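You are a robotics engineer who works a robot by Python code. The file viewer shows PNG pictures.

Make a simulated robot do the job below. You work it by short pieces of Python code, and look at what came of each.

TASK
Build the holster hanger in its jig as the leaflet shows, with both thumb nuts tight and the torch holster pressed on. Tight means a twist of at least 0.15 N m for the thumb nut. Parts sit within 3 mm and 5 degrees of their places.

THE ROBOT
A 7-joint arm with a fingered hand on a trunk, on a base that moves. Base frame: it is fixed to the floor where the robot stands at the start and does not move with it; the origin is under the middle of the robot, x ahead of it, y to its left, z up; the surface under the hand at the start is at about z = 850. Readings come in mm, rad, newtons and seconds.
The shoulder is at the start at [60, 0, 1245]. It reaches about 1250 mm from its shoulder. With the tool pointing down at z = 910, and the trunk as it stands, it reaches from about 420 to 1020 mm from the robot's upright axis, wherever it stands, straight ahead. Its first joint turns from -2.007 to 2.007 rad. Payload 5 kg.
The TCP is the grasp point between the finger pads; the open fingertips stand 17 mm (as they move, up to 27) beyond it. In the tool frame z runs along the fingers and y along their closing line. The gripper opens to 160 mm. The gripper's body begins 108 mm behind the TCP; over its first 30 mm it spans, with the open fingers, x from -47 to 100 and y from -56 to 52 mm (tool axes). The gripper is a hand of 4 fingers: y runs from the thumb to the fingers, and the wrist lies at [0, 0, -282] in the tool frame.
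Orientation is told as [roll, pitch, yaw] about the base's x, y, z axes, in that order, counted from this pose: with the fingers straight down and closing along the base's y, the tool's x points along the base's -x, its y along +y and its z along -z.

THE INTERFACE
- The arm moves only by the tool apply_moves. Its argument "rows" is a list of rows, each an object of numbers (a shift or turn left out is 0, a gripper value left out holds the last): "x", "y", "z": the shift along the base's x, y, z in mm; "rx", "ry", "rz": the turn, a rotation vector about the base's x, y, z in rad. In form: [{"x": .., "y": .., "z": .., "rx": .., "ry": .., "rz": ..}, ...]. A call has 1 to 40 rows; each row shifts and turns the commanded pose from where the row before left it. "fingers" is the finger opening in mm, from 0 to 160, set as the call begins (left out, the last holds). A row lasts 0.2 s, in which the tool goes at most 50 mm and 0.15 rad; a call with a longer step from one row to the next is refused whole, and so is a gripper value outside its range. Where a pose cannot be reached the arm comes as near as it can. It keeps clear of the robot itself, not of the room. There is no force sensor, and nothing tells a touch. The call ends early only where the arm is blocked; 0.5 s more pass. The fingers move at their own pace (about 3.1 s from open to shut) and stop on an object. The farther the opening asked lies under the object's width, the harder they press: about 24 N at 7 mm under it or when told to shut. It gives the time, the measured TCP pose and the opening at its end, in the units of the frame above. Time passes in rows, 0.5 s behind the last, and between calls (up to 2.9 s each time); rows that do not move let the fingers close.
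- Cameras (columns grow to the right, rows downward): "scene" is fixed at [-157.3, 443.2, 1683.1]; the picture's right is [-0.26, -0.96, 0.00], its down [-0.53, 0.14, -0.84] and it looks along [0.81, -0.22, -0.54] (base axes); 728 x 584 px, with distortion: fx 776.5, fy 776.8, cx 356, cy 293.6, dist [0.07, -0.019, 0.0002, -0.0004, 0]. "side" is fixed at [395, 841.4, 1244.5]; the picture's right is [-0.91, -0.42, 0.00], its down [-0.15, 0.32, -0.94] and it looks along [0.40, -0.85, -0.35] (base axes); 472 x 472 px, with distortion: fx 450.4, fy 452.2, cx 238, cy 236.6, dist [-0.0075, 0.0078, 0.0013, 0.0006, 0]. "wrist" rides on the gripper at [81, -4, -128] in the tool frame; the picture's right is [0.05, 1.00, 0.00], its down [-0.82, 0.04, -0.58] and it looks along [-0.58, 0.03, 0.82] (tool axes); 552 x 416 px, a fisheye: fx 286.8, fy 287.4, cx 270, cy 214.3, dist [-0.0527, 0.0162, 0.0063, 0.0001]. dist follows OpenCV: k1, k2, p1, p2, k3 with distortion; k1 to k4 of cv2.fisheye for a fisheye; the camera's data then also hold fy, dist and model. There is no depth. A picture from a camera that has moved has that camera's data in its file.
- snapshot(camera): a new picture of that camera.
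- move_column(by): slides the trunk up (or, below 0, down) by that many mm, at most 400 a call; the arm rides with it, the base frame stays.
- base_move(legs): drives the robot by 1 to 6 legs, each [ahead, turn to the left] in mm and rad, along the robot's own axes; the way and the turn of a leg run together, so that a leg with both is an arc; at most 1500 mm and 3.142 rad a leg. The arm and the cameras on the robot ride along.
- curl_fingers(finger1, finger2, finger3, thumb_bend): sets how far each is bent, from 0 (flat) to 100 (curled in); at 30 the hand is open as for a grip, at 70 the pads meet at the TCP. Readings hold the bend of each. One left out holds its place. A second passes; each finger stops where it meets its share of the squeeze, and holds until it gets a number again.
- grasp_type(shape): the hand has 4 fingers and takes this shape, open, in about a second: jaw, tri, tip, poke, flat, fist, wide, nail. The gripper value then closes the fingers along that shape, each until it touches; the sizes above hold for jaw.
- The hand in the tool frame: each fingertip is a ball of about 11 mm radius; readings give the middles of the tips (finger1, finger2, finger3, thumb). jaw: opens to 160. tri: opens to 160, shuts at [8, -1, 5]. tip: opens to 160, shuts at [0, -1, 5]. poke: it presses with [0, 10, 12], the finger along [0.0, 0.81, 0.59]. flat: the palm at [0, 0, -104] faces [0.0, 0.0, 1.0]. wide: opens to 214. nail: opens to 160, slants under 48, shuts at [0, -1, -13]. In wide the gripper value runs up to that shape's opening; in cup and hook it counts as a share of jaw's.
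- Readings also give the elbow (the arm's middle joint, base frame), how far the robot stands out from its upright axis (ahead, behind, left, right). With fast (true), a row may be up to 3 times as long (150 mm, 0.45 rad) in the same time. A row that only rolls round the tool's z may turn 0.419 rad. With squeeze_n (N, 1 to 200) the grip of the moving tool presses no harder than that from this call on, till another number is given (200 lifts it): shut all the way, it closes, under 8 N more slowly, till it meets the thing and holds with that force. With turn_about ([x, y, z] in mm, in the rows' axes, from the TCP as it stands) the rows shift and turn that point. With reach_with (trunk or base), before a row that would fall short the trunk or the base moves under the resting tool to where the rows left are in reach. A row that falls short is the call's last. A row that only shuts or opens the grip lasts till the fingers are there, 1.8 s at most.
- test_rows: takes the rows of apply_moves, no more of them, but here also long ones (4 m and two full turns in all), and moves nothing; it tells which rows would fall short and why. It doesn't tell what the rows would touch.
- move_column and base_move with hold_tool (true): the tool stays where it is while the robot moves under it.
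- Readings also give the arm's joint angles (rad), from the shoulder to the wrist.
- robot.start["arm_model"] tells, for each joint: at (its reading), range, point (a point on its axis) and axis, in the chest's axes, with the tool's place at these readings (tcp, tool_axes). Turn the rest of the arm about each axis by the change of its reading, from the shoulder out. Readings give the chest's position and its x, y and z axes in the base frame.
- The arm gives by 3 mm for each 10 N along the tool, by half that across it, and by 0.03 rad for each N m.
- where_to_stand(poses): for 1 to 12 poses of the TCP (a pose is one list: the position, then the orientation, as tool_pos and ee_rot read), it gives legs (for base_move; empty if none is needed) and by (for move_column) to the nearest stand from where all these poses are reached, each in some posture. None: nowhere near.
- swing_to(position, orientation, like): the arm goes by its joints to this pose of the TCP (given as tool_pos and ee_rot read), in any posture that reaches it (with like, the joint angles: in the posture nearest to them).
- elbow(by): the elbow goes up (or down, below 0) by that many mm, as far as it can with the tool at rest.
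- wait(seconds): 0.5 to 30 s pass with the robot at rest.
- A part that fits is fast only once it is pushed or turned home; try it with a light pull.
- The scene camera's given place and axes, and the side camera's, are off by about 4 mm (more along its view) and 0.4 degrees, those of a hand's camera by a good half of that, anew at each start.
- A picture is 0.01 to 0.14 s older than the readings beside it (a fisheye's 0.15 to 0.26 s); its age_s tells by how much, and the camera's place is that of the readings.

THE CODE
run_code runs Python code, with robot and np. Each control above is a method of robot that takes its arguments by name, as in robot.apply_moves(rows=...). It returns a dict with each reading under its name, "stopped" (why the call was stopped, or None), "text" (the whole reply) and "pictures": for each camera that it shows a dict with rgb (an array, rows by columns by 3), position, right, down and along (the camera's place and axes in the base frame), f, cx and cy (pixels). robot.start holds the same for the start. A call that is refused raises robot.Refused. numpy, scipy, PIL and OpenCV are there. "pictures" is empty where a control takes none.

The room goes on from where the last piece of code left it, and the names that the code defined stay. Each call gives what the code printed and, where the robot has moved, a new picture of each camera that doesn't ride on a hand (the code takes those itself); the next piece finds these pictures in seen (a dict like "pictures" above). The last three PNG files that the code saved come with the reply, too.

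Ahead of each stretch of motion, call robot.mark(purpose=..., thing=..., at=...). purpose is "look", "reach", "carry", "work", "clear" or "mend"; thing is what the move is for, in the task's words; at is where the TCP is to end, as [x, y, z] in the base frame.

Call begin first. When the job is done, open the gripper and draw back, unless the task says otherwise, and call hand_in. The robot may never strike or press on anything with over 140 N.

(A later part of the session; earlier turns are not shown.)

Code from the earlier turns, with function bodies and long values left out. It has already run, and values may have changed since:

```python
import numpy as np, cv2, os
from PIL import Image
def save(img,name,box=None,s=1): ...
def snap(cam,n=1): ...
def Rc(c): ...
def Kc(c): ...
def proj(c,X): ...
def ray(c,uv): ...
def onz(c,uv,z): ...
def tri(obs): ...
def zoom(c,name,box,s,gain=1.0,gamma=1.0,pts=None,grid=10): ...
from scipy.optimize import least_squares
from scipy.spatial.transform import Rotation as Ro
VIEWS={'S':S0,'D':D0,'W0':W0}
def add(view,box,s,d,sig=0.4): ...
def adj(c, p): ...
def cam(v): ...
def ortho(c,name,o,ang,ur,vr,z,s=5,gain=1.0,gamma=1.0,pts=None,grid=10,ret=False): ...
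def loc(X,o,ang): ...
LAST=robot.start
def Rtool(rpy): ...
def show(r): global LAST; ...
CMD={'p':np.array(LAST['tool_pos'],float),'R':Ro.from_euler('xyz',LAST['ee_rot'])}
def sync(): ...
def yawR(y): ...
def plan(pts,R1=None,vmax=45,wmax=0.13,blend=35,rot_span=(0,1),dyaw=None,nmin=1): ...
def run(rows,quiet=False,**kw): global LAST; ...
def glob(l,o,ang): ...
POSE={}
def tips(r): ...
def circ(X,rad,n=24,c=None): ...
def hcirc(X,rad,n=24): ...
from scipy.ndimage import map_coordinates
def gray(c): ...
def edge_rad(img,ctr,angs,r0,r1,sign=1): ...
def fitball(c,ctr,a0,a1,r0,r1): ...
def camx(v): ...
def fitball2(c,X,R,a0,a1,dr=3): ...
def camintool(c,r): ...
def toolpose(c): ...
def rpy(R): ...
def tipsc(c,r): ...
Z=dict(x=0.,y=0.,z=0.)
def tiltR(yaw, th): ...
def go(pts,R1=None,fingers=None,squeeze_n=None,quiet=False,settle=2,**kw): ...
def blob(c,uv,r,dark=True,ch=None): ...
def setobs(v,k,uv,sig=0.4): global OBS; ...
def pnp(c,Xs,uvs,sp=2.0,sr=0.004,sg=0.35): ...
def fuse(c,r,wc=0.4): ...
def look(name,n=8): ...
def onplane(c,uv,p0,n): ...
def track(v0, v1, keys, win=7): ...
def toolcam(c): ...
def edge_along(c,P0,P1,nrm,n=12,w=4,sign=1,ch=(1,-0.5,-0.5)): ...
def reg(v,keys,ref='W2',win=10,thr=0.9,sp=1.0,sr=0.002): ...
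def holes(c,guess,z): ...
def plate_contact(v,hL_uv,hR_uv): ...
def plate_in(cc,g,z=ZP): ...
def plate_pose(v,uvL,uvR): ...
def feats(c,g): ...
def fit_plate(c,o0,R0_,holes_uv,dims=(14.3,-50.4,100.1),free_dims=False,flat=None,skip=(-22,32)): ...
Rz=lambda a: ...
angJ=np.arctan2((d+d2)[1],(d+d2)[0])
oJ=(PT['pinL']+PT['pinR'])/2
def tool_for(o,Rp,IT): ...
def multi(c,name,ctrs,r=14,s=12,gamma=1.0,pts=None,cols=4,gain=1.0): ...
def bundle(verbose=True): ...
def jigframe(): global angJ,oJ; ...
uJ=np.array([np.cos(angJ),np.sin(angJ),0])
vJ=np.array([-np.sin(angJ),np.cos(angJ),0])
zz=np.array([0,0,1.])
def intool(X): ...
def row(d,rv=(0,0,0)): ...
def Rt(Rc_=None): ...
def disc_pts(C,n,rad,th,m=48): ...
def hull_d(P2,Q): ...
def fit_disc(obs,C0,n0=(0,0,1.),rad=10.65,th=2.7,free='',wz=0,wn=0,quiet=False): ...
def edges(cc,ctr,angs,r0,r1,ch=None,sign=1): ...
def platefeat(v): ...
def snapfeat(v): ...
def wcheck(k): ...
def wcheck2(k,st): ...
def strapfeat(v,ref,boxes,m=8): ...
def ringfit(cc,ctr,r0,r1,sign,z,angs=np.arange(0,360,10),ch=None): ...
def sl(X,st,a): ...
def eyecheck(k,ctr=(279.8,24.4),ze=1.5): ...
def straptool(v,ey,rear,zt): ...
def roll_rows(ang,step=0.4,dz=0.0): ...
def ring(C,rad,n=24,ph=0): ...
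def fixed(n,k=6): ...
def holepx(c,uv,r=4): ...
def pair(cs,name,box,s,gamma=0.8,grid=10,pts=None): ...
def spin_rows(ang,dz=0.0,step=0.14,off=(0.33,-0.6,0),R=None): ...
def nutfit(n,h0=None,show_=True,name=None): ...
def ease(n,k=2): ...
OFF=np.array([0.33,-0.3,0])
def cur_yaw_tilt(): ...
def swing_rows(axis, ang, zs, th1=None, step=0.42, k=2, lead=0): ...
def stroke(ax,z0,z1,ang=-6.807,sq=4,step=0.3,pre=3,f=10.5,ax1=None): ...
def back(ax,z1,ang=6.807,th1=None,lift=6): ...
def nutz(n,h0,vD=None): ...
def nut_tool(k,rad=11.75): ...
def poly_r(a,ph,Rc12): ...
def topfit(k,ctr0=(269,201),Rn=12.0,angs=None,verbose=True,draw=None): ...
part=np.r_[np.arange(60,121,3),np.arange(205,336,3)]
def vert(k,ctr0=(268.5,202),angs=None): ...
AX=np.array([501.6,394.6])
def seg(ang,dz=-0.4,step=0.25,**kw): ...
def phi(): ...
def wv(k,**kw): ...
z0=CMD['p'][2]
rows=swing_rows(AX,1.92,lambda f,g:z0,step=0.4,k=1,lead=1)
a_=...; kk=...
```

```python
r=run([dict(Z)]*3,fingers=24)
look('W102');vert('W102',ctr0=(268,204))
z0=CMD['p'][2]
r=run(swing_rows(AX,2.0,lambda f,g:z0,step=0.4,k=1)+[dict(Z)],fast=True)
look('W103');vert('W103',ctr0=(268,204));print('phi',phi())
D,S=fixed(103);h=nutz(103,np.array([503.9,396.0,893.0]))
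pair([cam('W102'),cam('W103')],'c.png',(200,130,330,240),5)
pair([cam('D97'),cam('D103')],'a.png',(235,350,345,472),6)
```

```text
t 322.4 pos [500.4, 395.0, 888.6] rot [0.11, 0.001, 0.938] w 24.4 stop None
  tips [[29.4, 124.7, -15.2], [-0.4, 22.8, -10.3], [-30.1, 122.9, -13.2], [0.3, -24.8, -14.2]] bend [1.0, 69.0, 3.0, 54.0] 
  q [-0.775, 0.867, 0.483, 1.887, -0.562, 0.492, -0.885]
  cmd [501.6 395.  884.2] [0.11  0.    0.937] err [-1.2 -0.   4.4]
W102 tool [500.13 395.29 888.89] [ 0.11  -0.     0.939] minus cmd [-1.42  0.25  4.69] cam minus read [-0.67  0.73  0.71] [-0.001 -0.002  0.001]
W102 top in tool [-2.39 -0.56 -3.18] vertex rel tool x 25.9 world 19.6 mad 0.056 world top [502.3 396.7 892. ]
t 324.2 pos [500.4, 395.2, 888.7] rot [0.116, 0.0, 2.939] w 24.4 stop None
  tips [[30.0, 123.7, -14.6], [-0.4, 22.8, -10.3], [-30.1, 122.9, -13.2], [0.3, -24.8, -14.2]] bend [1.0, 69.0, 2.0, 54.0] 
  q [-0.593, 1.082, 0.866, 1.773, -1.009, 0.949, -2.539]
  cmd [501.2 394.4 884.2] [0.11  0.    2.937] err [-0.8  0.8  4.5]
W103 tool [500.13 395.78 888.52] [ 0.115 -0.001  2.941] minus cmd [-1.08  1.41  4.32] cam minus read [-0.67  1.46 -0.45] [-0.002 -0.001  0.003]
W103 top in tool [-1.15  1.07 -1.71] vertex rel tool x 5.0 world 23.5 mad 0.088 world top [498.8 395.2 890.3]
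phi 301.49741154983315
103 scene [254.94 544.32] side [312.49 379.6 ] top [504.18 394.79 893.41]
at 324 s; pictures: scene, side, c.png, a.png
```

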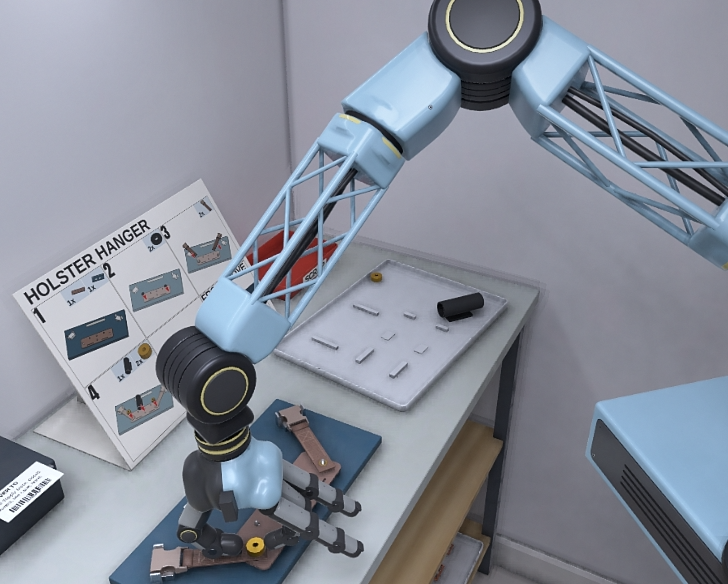

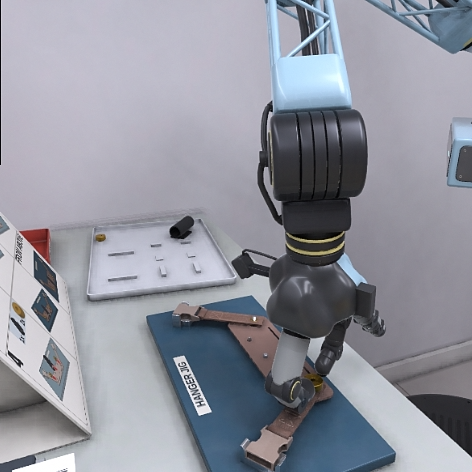

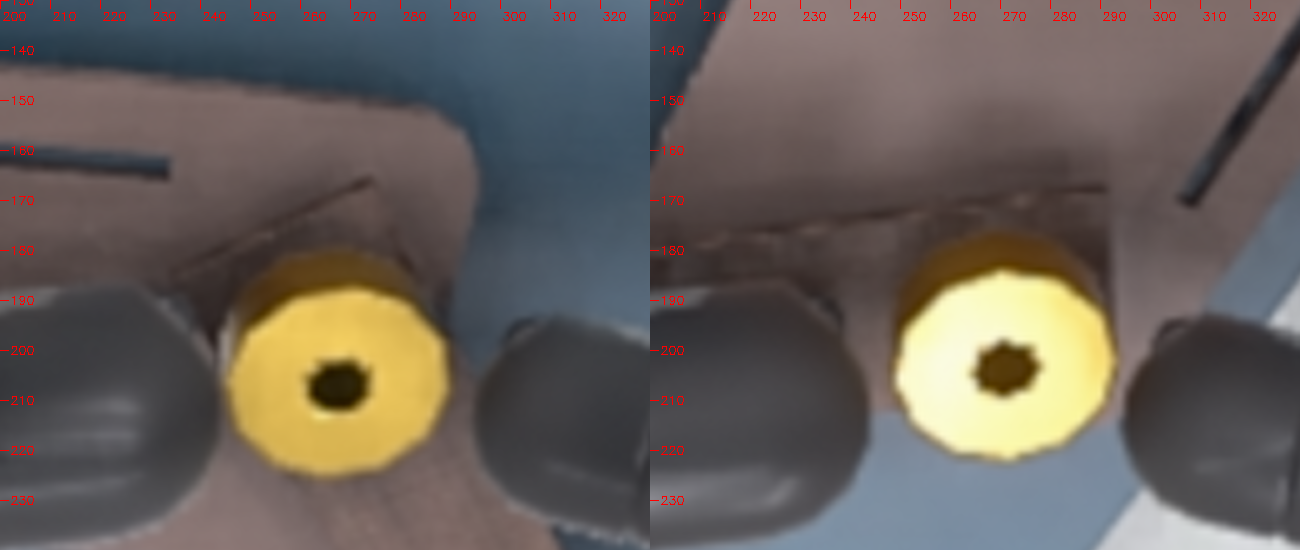

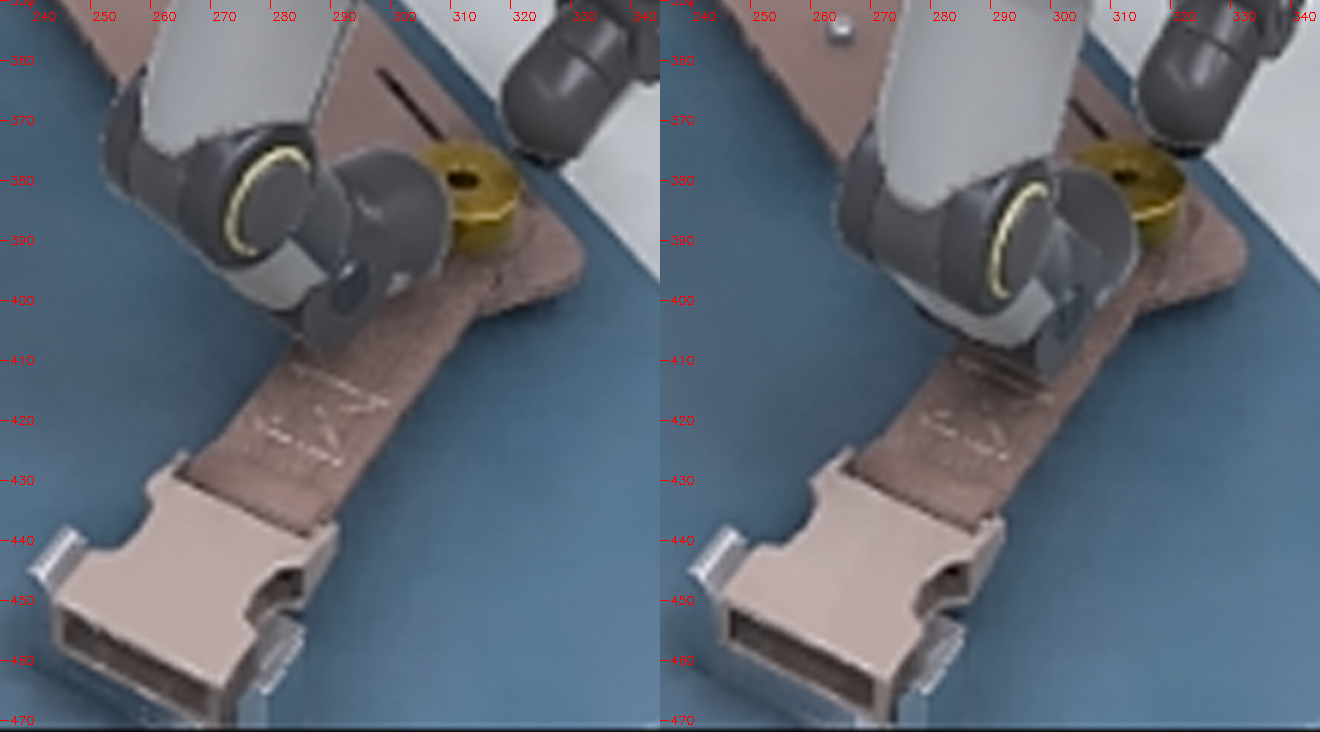

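```python
r=robot.wait(seconds=3);show(r)
look('W104');vert('W104',ctr0=(270,203))
pair([cam('W103'),cam('W104')],'c.png',(240,170,300,230),11)
```

```text
t 327.2 pos [500.1, 395.2, 888.6] rot [0.115, 0.001, 2.936] w 24.4 stop None
  tips [[30.0, 123.7, -14.6], [-0.4, 22.8, -10.3], [-30.1, 122.9, -13.2], [0.3, -24.8, -14.2]] bend [1.0, 69.0, 2.0, 54.0] 
  q [-0.595, 1.08, 0.864, 1.775, -1.007, 0.948, -2.534]
W104 tool [500.47 395.62 888.7 ] [0.115 0.    2.936] minus cmd [-0.74  1.24  4.5 ] cam minus read [0.93 1.05 0.25] [ 0.001 -0.001 -0.   ]
W104 top in tool [-0.79  1.34 -1.75] vertex rel tool x 1.6 world 19.8 mad 0.065 world top [499.5 394.7 890.6]
at 327 s; pictures: scene, side, c.png
```

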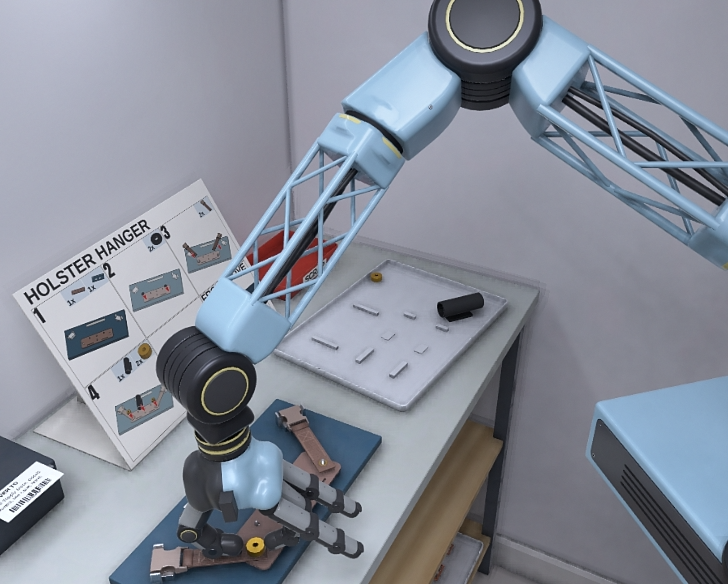

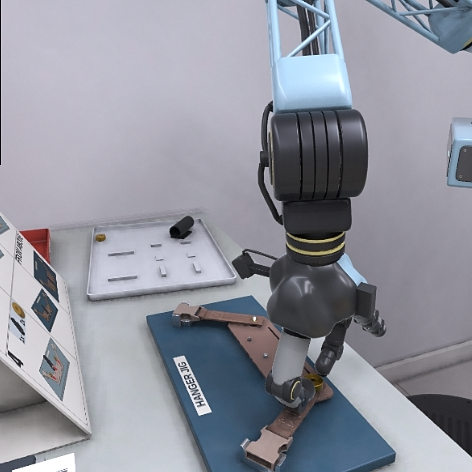

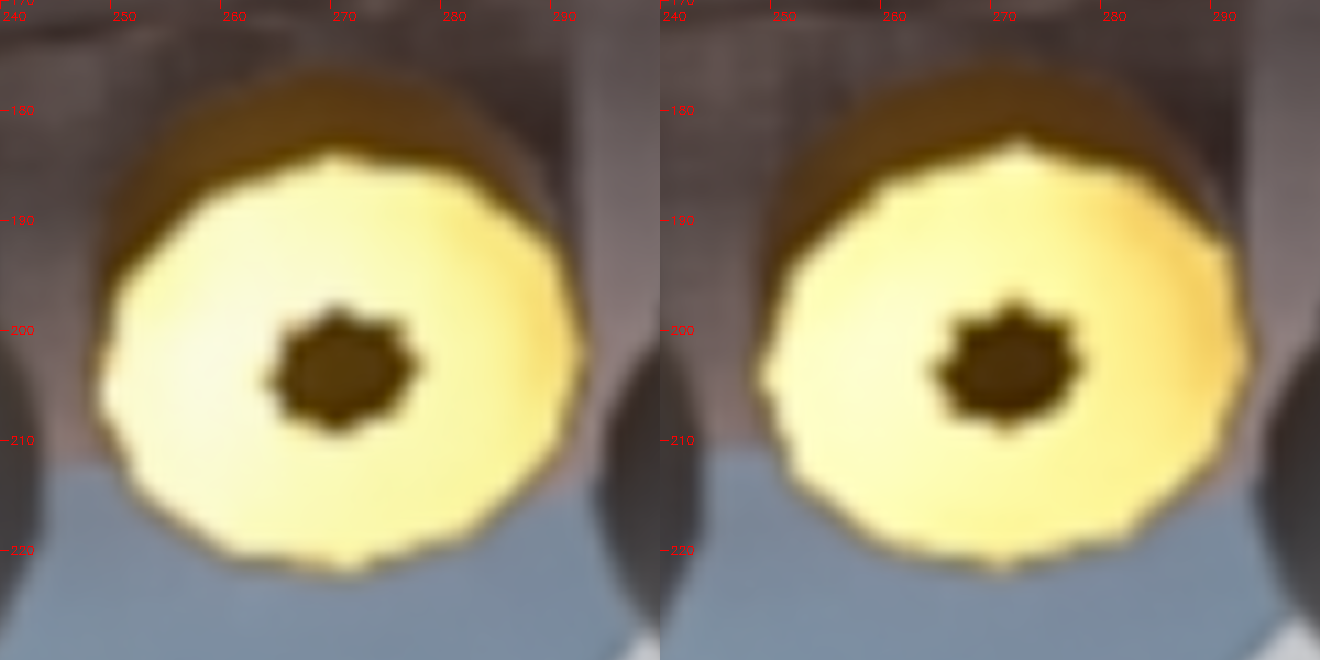

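```python
robot.mark(purpose='work',thing='thumb nut',at=[501.4,394.8,889])
a_=19.8
r=run([dict(Z)]*7+swing_rows((CMD['p']+Rt()@OFF)[:2],-0.44,lambda f,g:CMD['p'][2],step=0.14,k=1)+[dict(Z)]*2,fingers=5,squeeze_n=24)
kk=105;look('W105');b_=wv('W105');d_=(a_-b_+2.5)%30-2.5;a_=b_;print('phi',phi(),'nut turned',d_)
while d_>18 and kk<107 and LAST['grip_width']>12:
    kk+=1;z0=CMD['p'][2]
    r=run(swing_rows((CMD['p']+Rt()@OFF)[:2],-0.44,lambda f,g:z0,step=0.14,k=1)+[dict(Z)]*2)
    look('W%d'%kk);b_=wv('W%d'%kk);d_=(a_-b_+2.5)%30-2.5;a_=b_;print('phi',phi(),'nut turned',d_)
D,S=fixed(kk)
pair([cam('D103'),cam('D%d'%kk)],'a.png',(235,350,345,472),6)
pair([cam('W%d'%i) for i in range(104,kk+1)],'c.png',(230,160,310,240),5)
```

```text
t 330.8 pos [499.6, 395.3, 888.8] rot [0.115, -0.001, 2.498] w 13.7 stop None
  tips [[29.9, 93.6, 3.8], [0.0, 18.2, -11.2], [-30.5, 94.8, 4.5], [0.0, -21.0, -15.0]] bend [27.0, 72.0, 27.0, 57.0] 
  q [-0.602, 1.047, 0.819, 1.78, -0.918, 0.878, -2.173]
  cmd [501.2 394.6 884.2] [0.11  0.    2.497] err [-1.6  0.7  4.6]
W105 tool [499.92 395.34 889.23] [0.113 0.    2.498] minus cmd [-1.24  0.78  5.03] cam minus read [0.79 0.1  1.08] [-0.003  0.002  0.   ]
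W105 top in tool [-0.15 -0.33 -1.49] vertex rel tool x 25.1 world 18.2 mad 0.106 world top [500.1 395.8 890.7]
phi 276.2872685640769 nut turned 1.5701844355840144
at 331 s; pictures: scene, side, a.png, c.png
```

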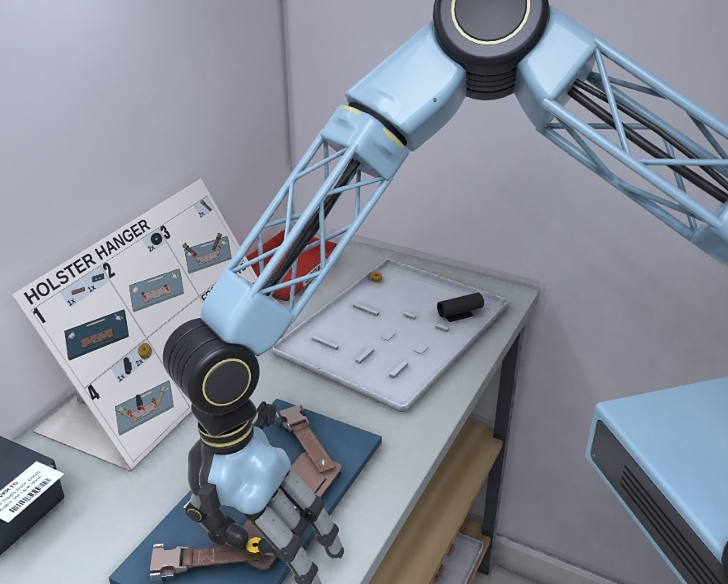

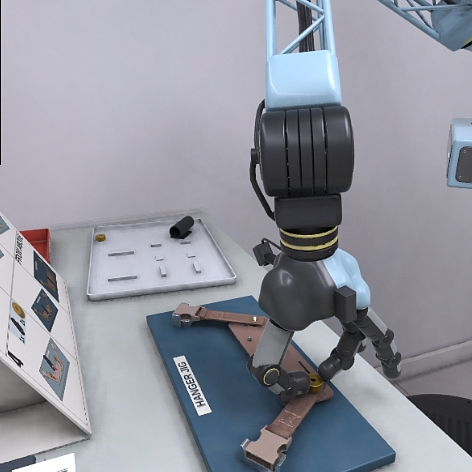

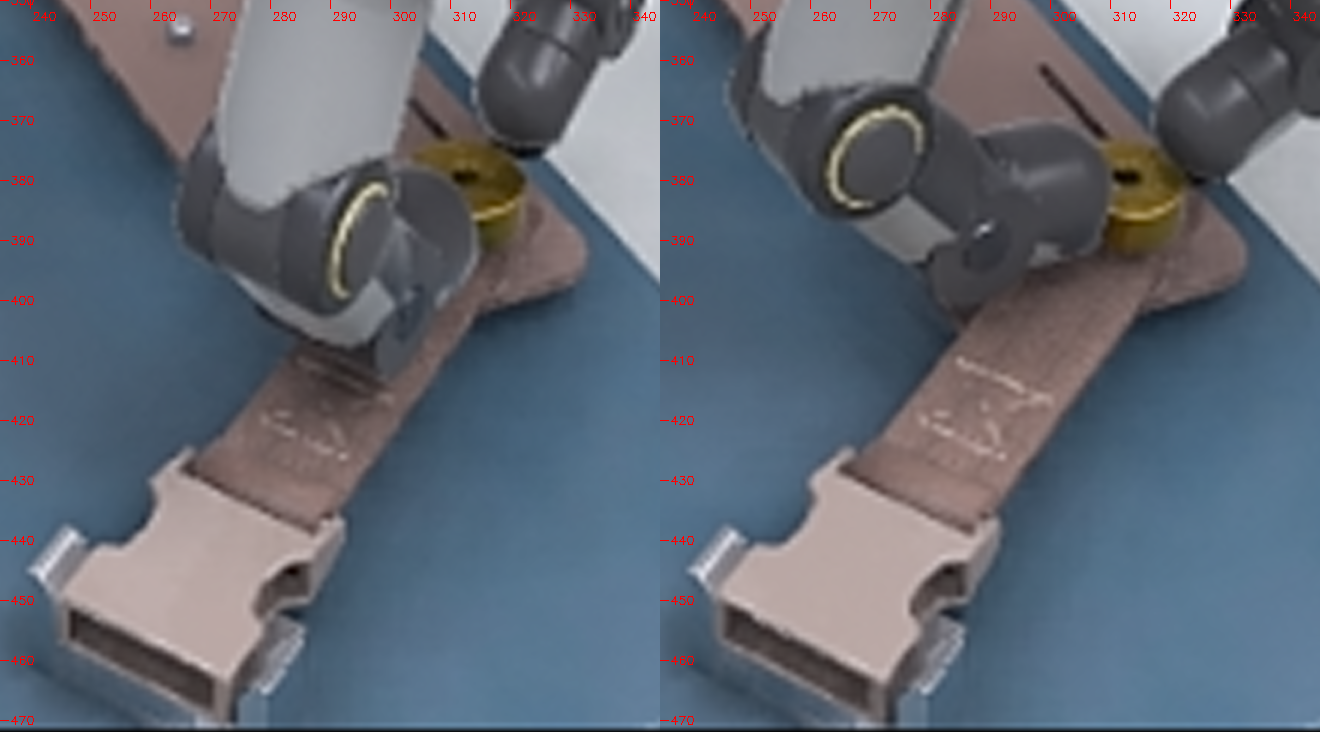

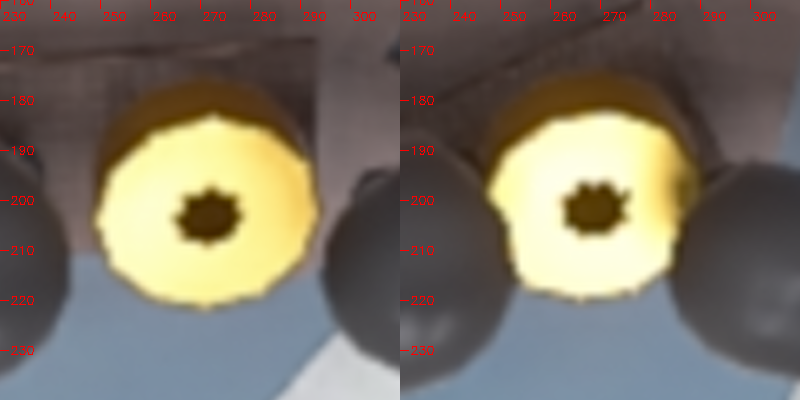

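```python
def tstep(ang=-0.44):
    global kk,a_
    kk+=1;z0=CMD['p'][2]
    r=run(swing_rows((CMD['p']+Rt()@OFF)[:2],ang,lambda f,g:z0,step=0.14,k=1)+[dict(Z)]*2)
    look('W%d'%kk);b_=wv('W%d'%kk);d_=(a_-b_+2.5)%30-2.5;a_=b_;print('phi',phi(),'nut turned',d_);return d_
d_=tstep()
pair([cam('W%d'%i) for i in range(104,kk+1)],'c.png',(240,175,300,230),9)
```

```text
t 332.3 pos [501.1, 394.7, 890.3] rot [0.108, -0.002, 2.061] w 13.4 stop None
  tips [[29.9, 93.6, 3.8], [0.0, 18.2, -11.2], [-30.5, 94.8, 4.5], [0.0, -21.0, -15.0]] bend [27.0, 72.0, 27.0, 57.0] 
  q [-0.621, 1.0, 0.749, 1.801, -0.829, 0.78, -1.812]
  cmd [501.2 394.8 884.2] [0.11  0.    2.057] err [-0.1 -0.1  6.1]
W106 tool [500.6  395.24 890.77] [ 0.108 -0.001  2.063] minus cmd [-0.58  0.49  6.57] cam minus read [-1.25  1.35  1.17] [0.001 0.001 0.003]
W106 top in tool [-1.32 -0.25 -0.45] vertex rel tool x 3.0 world 1.2 mad 0.069 world top [500.2 396.5 891.2]
phi 251.0771255783207 nut turned 17.03732527536198
at 332 s; pictures: scene, side, c.png
```

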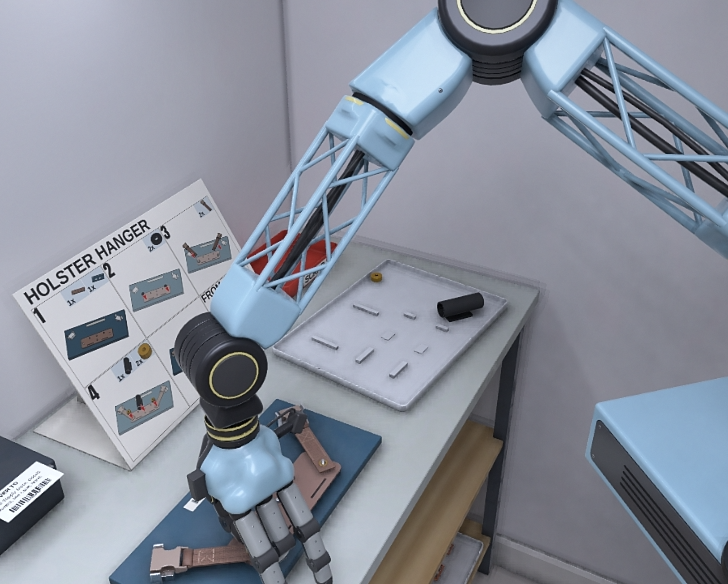

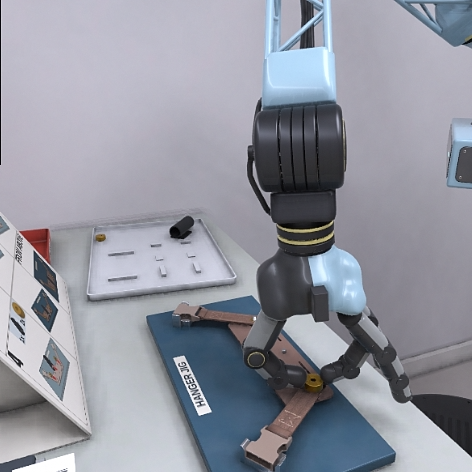

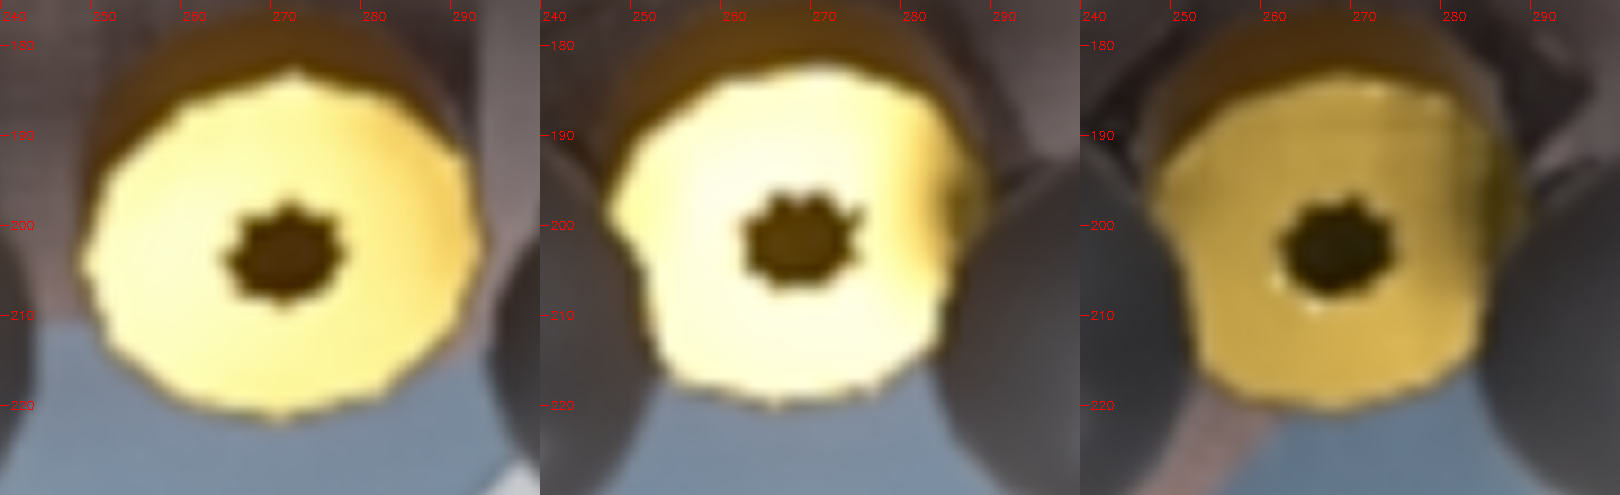

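```python
from scipy.ndimage import gaussian_filter
def selfmask(k):
    # True where the picture shows jig or bench (static), by geometry and colour
    c=cam(k);H_,W_=c['rgb'].shape[:2];U,V=np.meshgrid(np.arange(4,W_-4,1.5),np.arange(4,H_-4,1.5));uv=np.c_[U.ravel(),V.ravel()]
    return c,uv
def posediff(k0,k1,name=None,excl=()):
    c0,uv=selfmask(k0);c1=cam(k1)
    V=ray(c0,uv);ok=V[:,2]<-0.25;uv=uv[ok]
    X=onz(c0,uv,865.7);L=np.array([loc(x,oJ,angJ) for x in X[:0]])
    d=X[:,:2]-np.array(oJ)[:2];u_=d@uJ[:2];v_=d@vJ[:2]
    g0=gaussian_filter(c0['rgb'],(1,1,0));g1=gaussian_filter(c1['rgb'],(1,1,0))
    gr=np.hypot(*np.gradient(g0.mean(2)));G=map_coordinates(gr,[uv[:,1],uv[:,0]],order=1)
    keep=(G>1.5)&(np.abs(u_)<330)&(v_>-160)&(v_<225)
    keep&=~((np.abs(u_)<215)&(v_>-75)&(v_<100)&(np.abs(u_)<125+np.maximum(0,v_+26)))
    for (x0,y0,x1,y1) in excl: keep&=~((uv[:,0]>x0)&(uv[:,0]<x1)&(uv[:,1]>y0)&(uv[:,1]<y1))
    uv=uv[keep];X=X[keep]
    I0=np.stack([map_coordinates(g0[...,j],[uv[:,1],uv[:,0]],order=1) for j in range(3)],1)
    p0,_=toolpose(VIEWS[k0])
    def res(x):
        Y=p0+Ro.from_rotvec(-x[3:6]).apply(X-p0-x[:3]);q_=proj(c0,Y)
        I1=np.stack([map_coordinates(g1[...,j],[q_[:,1],q_[:,0]],order=1,mode='nearest') for j in range(3)],1)
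        return (I1*(1+x[6])+x[7]-I0).ravel()
    s_=least_squares(res,np.zeros(8),loss='cauchy',f_scale=2.0,x_scale=[1,1,1,.005,.005,.005,.01,1],diff_step=None)
    print(k0,'->',k1,'shift',s_.x[:3].round(2),'turn',s_.x[3:6].round(4),'n',len(uv),'med',np.median(np.abs(s_.fun)).round(2))
    if name:
        im=np.clip(c0['rgb'],0,255).astype(np.uint8).copy();e_=np.abs(s_.fun.reshape(-1,3)).mean(1)
        for (a,b),ee in zip(uv.astype(int),e_): im[b,a]=(0,255,0) if ee<3 else (255,0,0)
        Image.fromarray(im).resize((1104,832)).save(name)
    return s_.x
x=posediff('W101','W102','a.png',excl=[(0,170,552,416)])
Image.fromarray(np.clip(cam('W102')['rgb'],0,255).astype(np.uint8)).resize((1104,832)).save('b.png')
```

```text
W101 -> W102 shift [-1.02 -0.74 -3.37] turn [ 0.007  0.007 -0.037] n 6235 med 2.0
at 332 s; pictures: a.png, b.png
```

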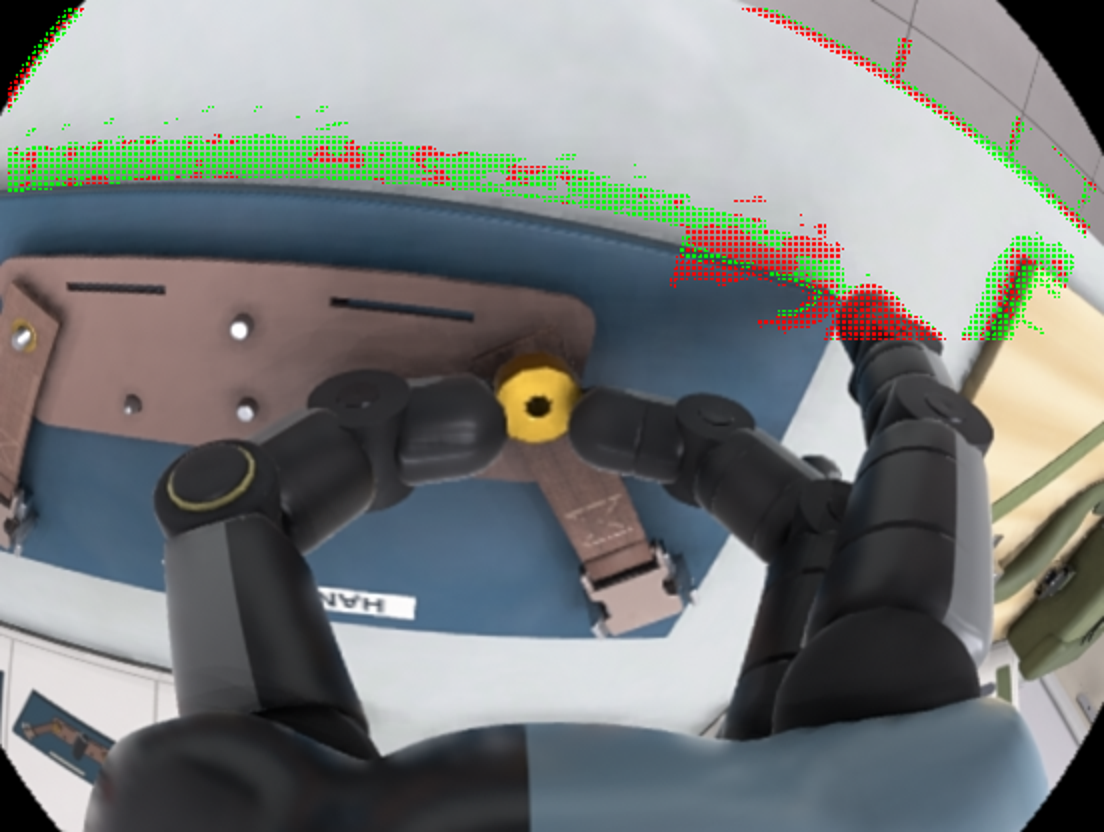

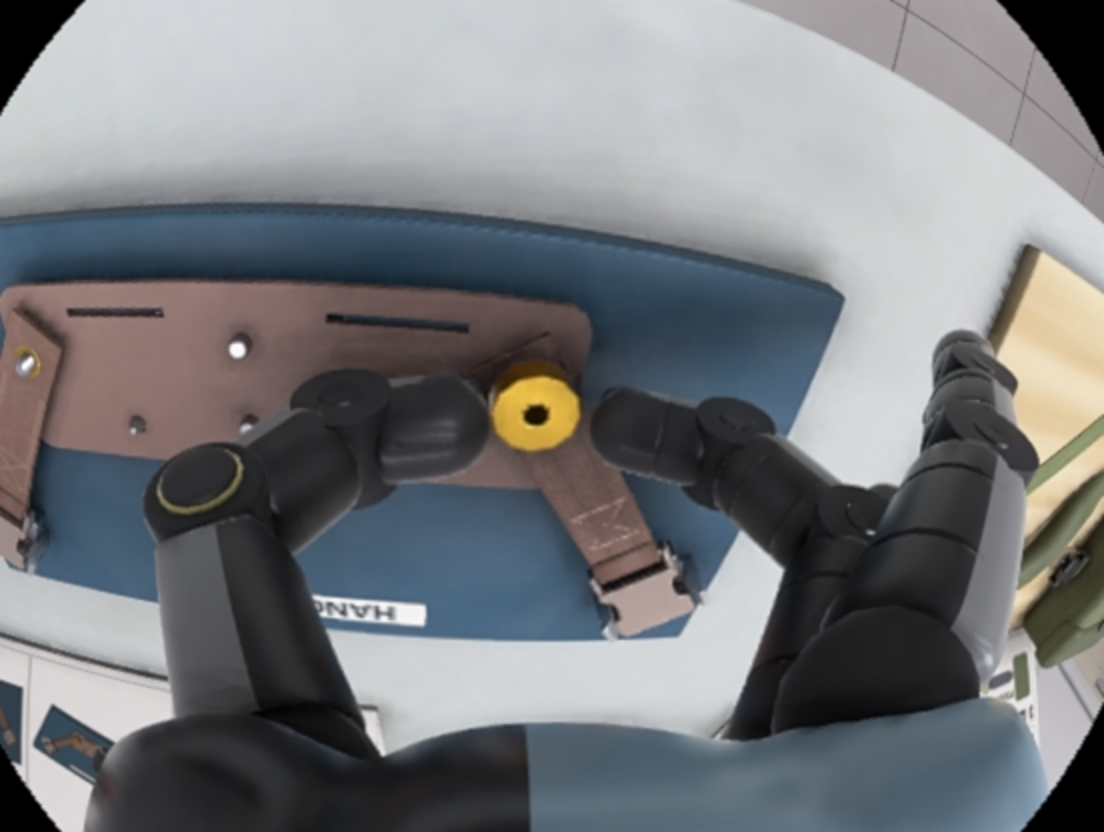

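```python
r=robot.wait(seconds=0.5);show(r);look('W107');wv('W107')
r=run([dict(Z)]*4,fingers=26);look('W108');vert('W108',ctr0=(268,203))
for k in ('W106','W107','W108'): print(k,POSE[k]['ee_rot'],POSE[k]['joint angles'],VIEWS[k].get('age_s'))
Image.fromarray(np.clip(cam('W107')['rgb'],0,255).astype(np.uint8)).resize((1104,832)).save('a.png')
Image.fromarray(np.clip(cam('W108')['rgb'],0,255).astype(np.uint8)).resize((1104,832)).save('b.png')
```

```text
t 332.8 pos [501.0, 394.7, 890.3] rot [0.108, 0.0, 2.061] w 13.4 stop None
  tips [[29.9, 93.6, 3.8], [0.0, 18.2, -11.2], [-30.5, 94.8, 4.5], [0.0, -21.0, -15.0]] bend [27.0, 72.0, 27.0, 57.0] 
  q [-0.621, 1.0, 0.749, 1.801, -0.827, 0.78, -1.812]
W107 tool [500.53 395.26 890.76] [ 0.108 -0.     2.063] minus cmd [-0.66  0.5   6.56] cam minus read [-1.18  1.39  1.16] [ 0.001 -0.001  0.003]
W107 top in tool [-1.25 -0.18 -0.58] vertex rel tool x 3.0 world 1.1 mad 0.077 world top [500.1 396.5 891.3]
t 335.0 pos [500.7, 394.8, 889.9] rot [0.11, 0.001, 2.055] w 26.0 stop None
  tips [[30.2, 124.7, -14.7], [-0.6, 23.0, -11.4], [-30.4, 123.5, -13.4], [0.1, -26.1, -14.6]] bend [2.0, 69.0, 2.0, 54.0] 
  q [-0.621, 1.002, 0.749, 1.803, -0.826, 0.782, -1.806]
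  cmd [501.2 394.8 884.2] [0.11  0.    2.057] err [-0.5  0.   5.7]
W108 tool [500.46 394.75 889.67] [0.111 0.001 2.055] minus cmd [-0.72 -0.    5.47] cam minus read [-0.6  -0.12 -0.57] [0.001 0.    0.001]
W108 top in tool [-1.72 -1.12 -1.21] vertex rel tool x 3.7 world 1.4 mad 0.059 world top [500.8 396.9 890.7]
W106 [0.108, -0.002, 2.061] [-0.621, 1.0, 0.749, 1.801, -0.829, 0.78, -1.812] 0.256
W107 [0.108, 0.0, 2.061] [-0.621, 1.0, 0.749, 1.801, -0.827, 0.78, -1.812] 0.23
W108 [0.11, 0.001, 2.055] [-0.621, 1.002, 0.749, 1.803, -0.826, 0.782, -1.806] 0.256
at 335 s; pictures: scene, side, a.png, b.png
```

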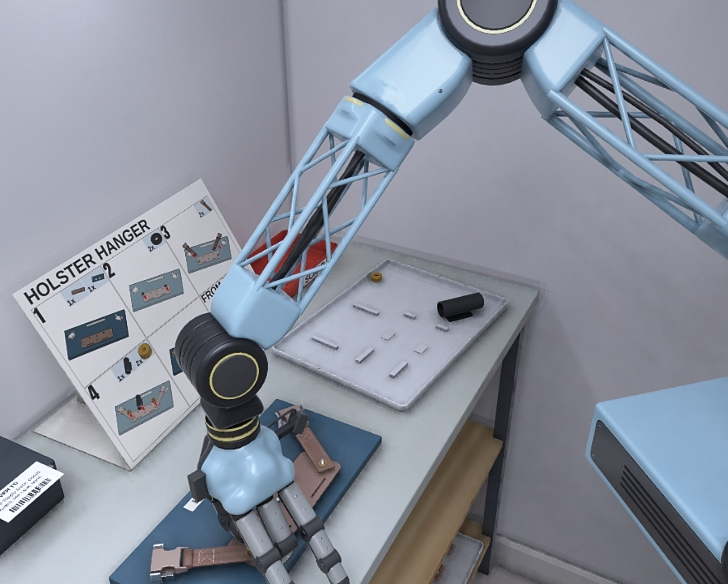

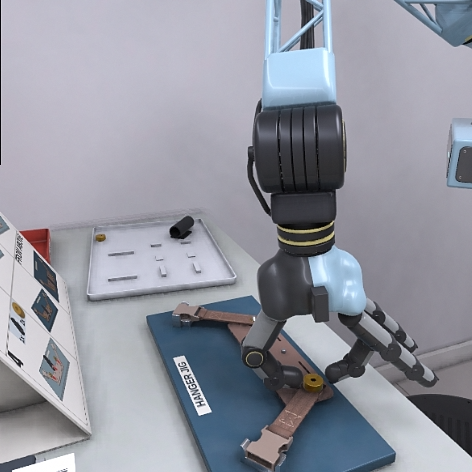

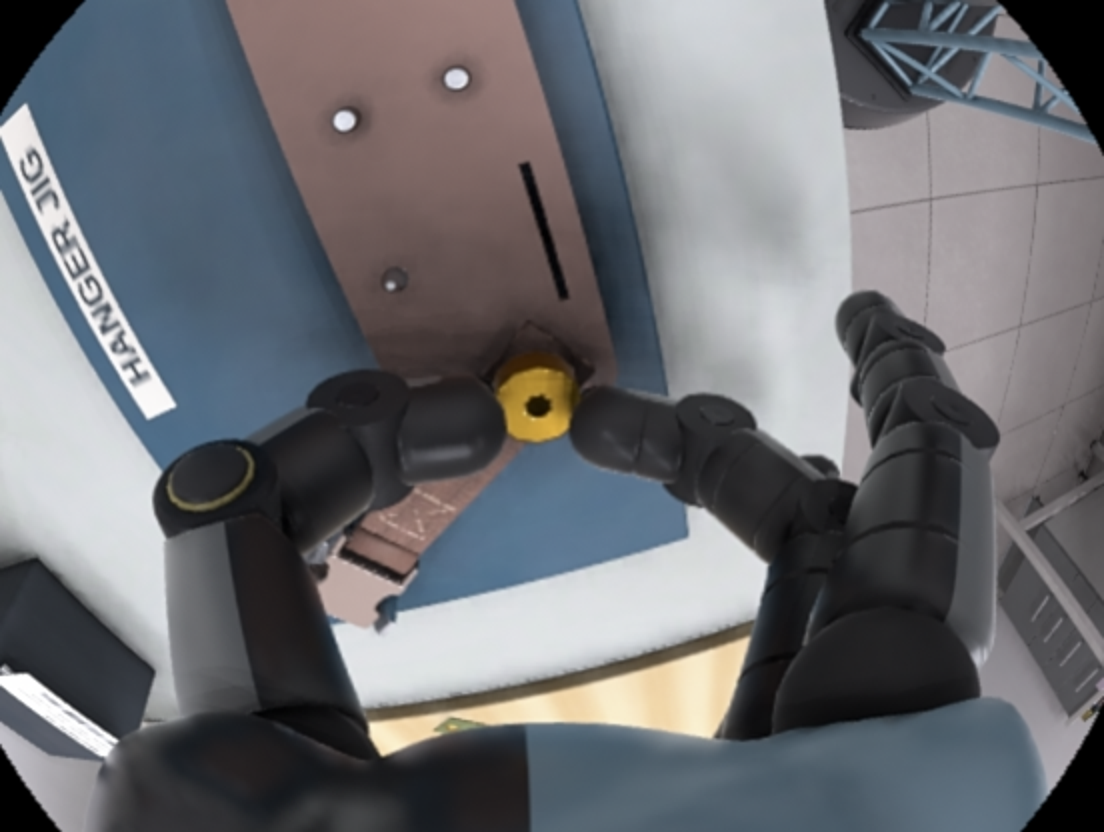

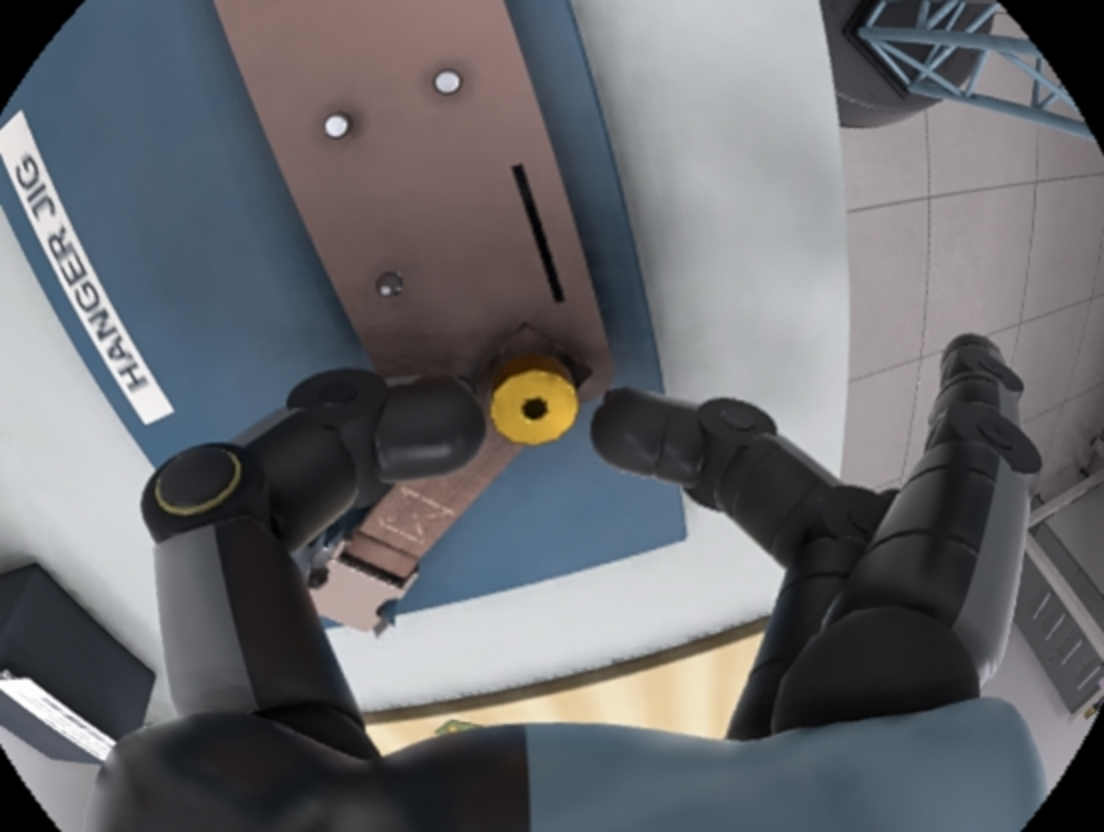

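```python
def track_turn(k0,k1,feats,win=15):
    c0,c1=cam(k0),cam(k1)
    g0=np.clip(c0['rgb'].mean(2),0,255).astype(np.uint8);g1=np.clip(c1['rgb'].mean(2),0,255).astype(np.uint8)
    P0=np.array([f[:2] for f in feats],np.float32).reshape(-1,1,2)
    P1,st_,er_=cv2.calcOpticalFlowPyrLK(g0,g1,P0,None,winSize=(win,win),maxLevel=1,criteria=(3,50,0.001))
    P0=P0[:,0].astype(float);P1=P1[:,0].astype(float)
    X=np.array([onz(c0,P0[i],f[2])[0] for i,f in enumerate(feats)]);p0,_=toolpose(VIEWS[k0])
    res=lambda x:(proj(c0,p0+Ro.from_rotvec(-x[3:6]).apply(X-p0-x[:3]))-P1).ravel()
    s_=least_squares(res,np.zeros(6),loss='soft_l1',f_scale=0.1,x_scale=[1,1,1,.005,.005,.005])
    J=s_.jac;sd=np.sqrt(np.diag(np.linalg.inv(J.T@J)))*1.48*np.median(np.abs(s_.fun))
    np.set_printoptions(precision=4);print('shift',s_.x[:3].round(2),'turn',s_.x[3:].round(4),'sd',sd[3:].round(4),'res',np.abs(s_.fun).reshape(-1,2).max(1).round(2));np.set_printoptions(precision=3)
feats=[(13,56,866),(18,80,866),(33,120,866),(52,155,866),(66,184,866),(84,204,866),(74,206,866),(343,267,866),(20,282,900),(73,335,900),(465,99,0),(517,88,0),(436,18,200),(456,45,200),(478,15,400),(228,362,860)]
track_turn('W107','W108',feats)
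track_turn('W106','W107',feats)
```

```text
shift [-0.59 -1.42 -0.54] turn [-0.0024  0.0021 -0.0044] sd [0.0004 0.0004 0.0005] res [0.2  0.08 0.05 0.03 0.02 0.2  0.16 0.45 0.47 0.51 0.01 6.53 0.03 0.07 0.13 0.33]
shift [-0.09 -0.03 -0.01] turn [-0.0013  0.0009 -0.0021] sd [0.0005 0.0006 0.0006] res [0.31 0.06 0.04 0.05 0.03 0.14 0.23 0.16 0.24 0.09 0.09 5.06 0.04 0.14 0.09 0.19]
at 335 s; pictures: none, as the robot has not moved
```

```python
D,S=fixed(108);p_,R_=toolpose(VIEWS['W108']);ft_=np.array(POSE['W108']['fingertips'])
hn=nutz(108,np.array([504,395.5,893.3]))
Ct=np.array([-0.3,-1.1,-4.0])
offF=hn-(p_+R_@Ct);print('fixed minus robot',offF)
def handpts(p_,R_,ft_,c,off):
    out=[]
    for i,(sg,no) in zip((1,3),((1,np.array([0,-6,11.4])),(-1,np.array([0,8.3,14.3])))):
        B=p_+R_@ft_[i]+off;out.append(circ(B,11,16,c));out.append([B+R_@no])
    return np.vstack(out)
o_=np.r_[offF[:2],0]
zoom(D,'a.png',(265,350,360,410),14,gamma=0.7,pts=proj(D,np.r_[handpts(p_,R_,ft_,D,o_),hcirc(hn,11.75,12),hcirc(hn-11*zz,11.75,12)]))
```

```text
108 scene [247.51 549.61] side [312.91 379.44] top [487.75 405.5  906.67]
fixed minus robot [-13.93    9.768  13.142]
at 335 s; pictures: a.png
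```

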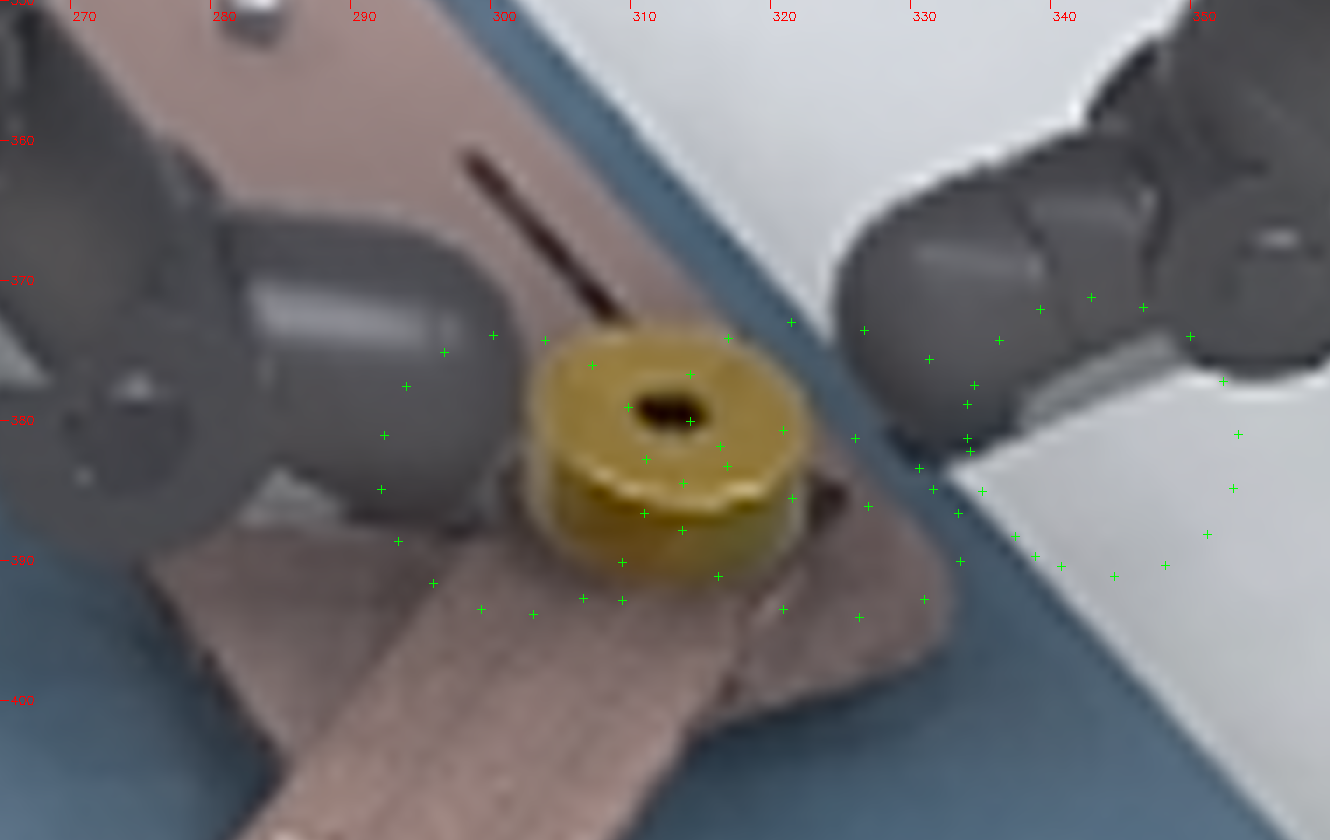

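```python
hn=onz(D,(312.91,379.44),893.35)[0];print(hn)
o_=np.r_[(hn-(p_+R_@Ct))[:2],0];print(o_)
zoom(D,'a.png',(265,350,360,410),14,gamma=0.7,pts=proj(D,np.r_[handpts(p_,R_,ft_,D,o_),hcirc(hn,11.75,12),hcirc(hn-11*zz,11.75,12)]))
```

```text
[503.603 394.161 893.35 ]
[ 1.925 -1.574  0.   ]
at 335 s; pictures: a.png
```

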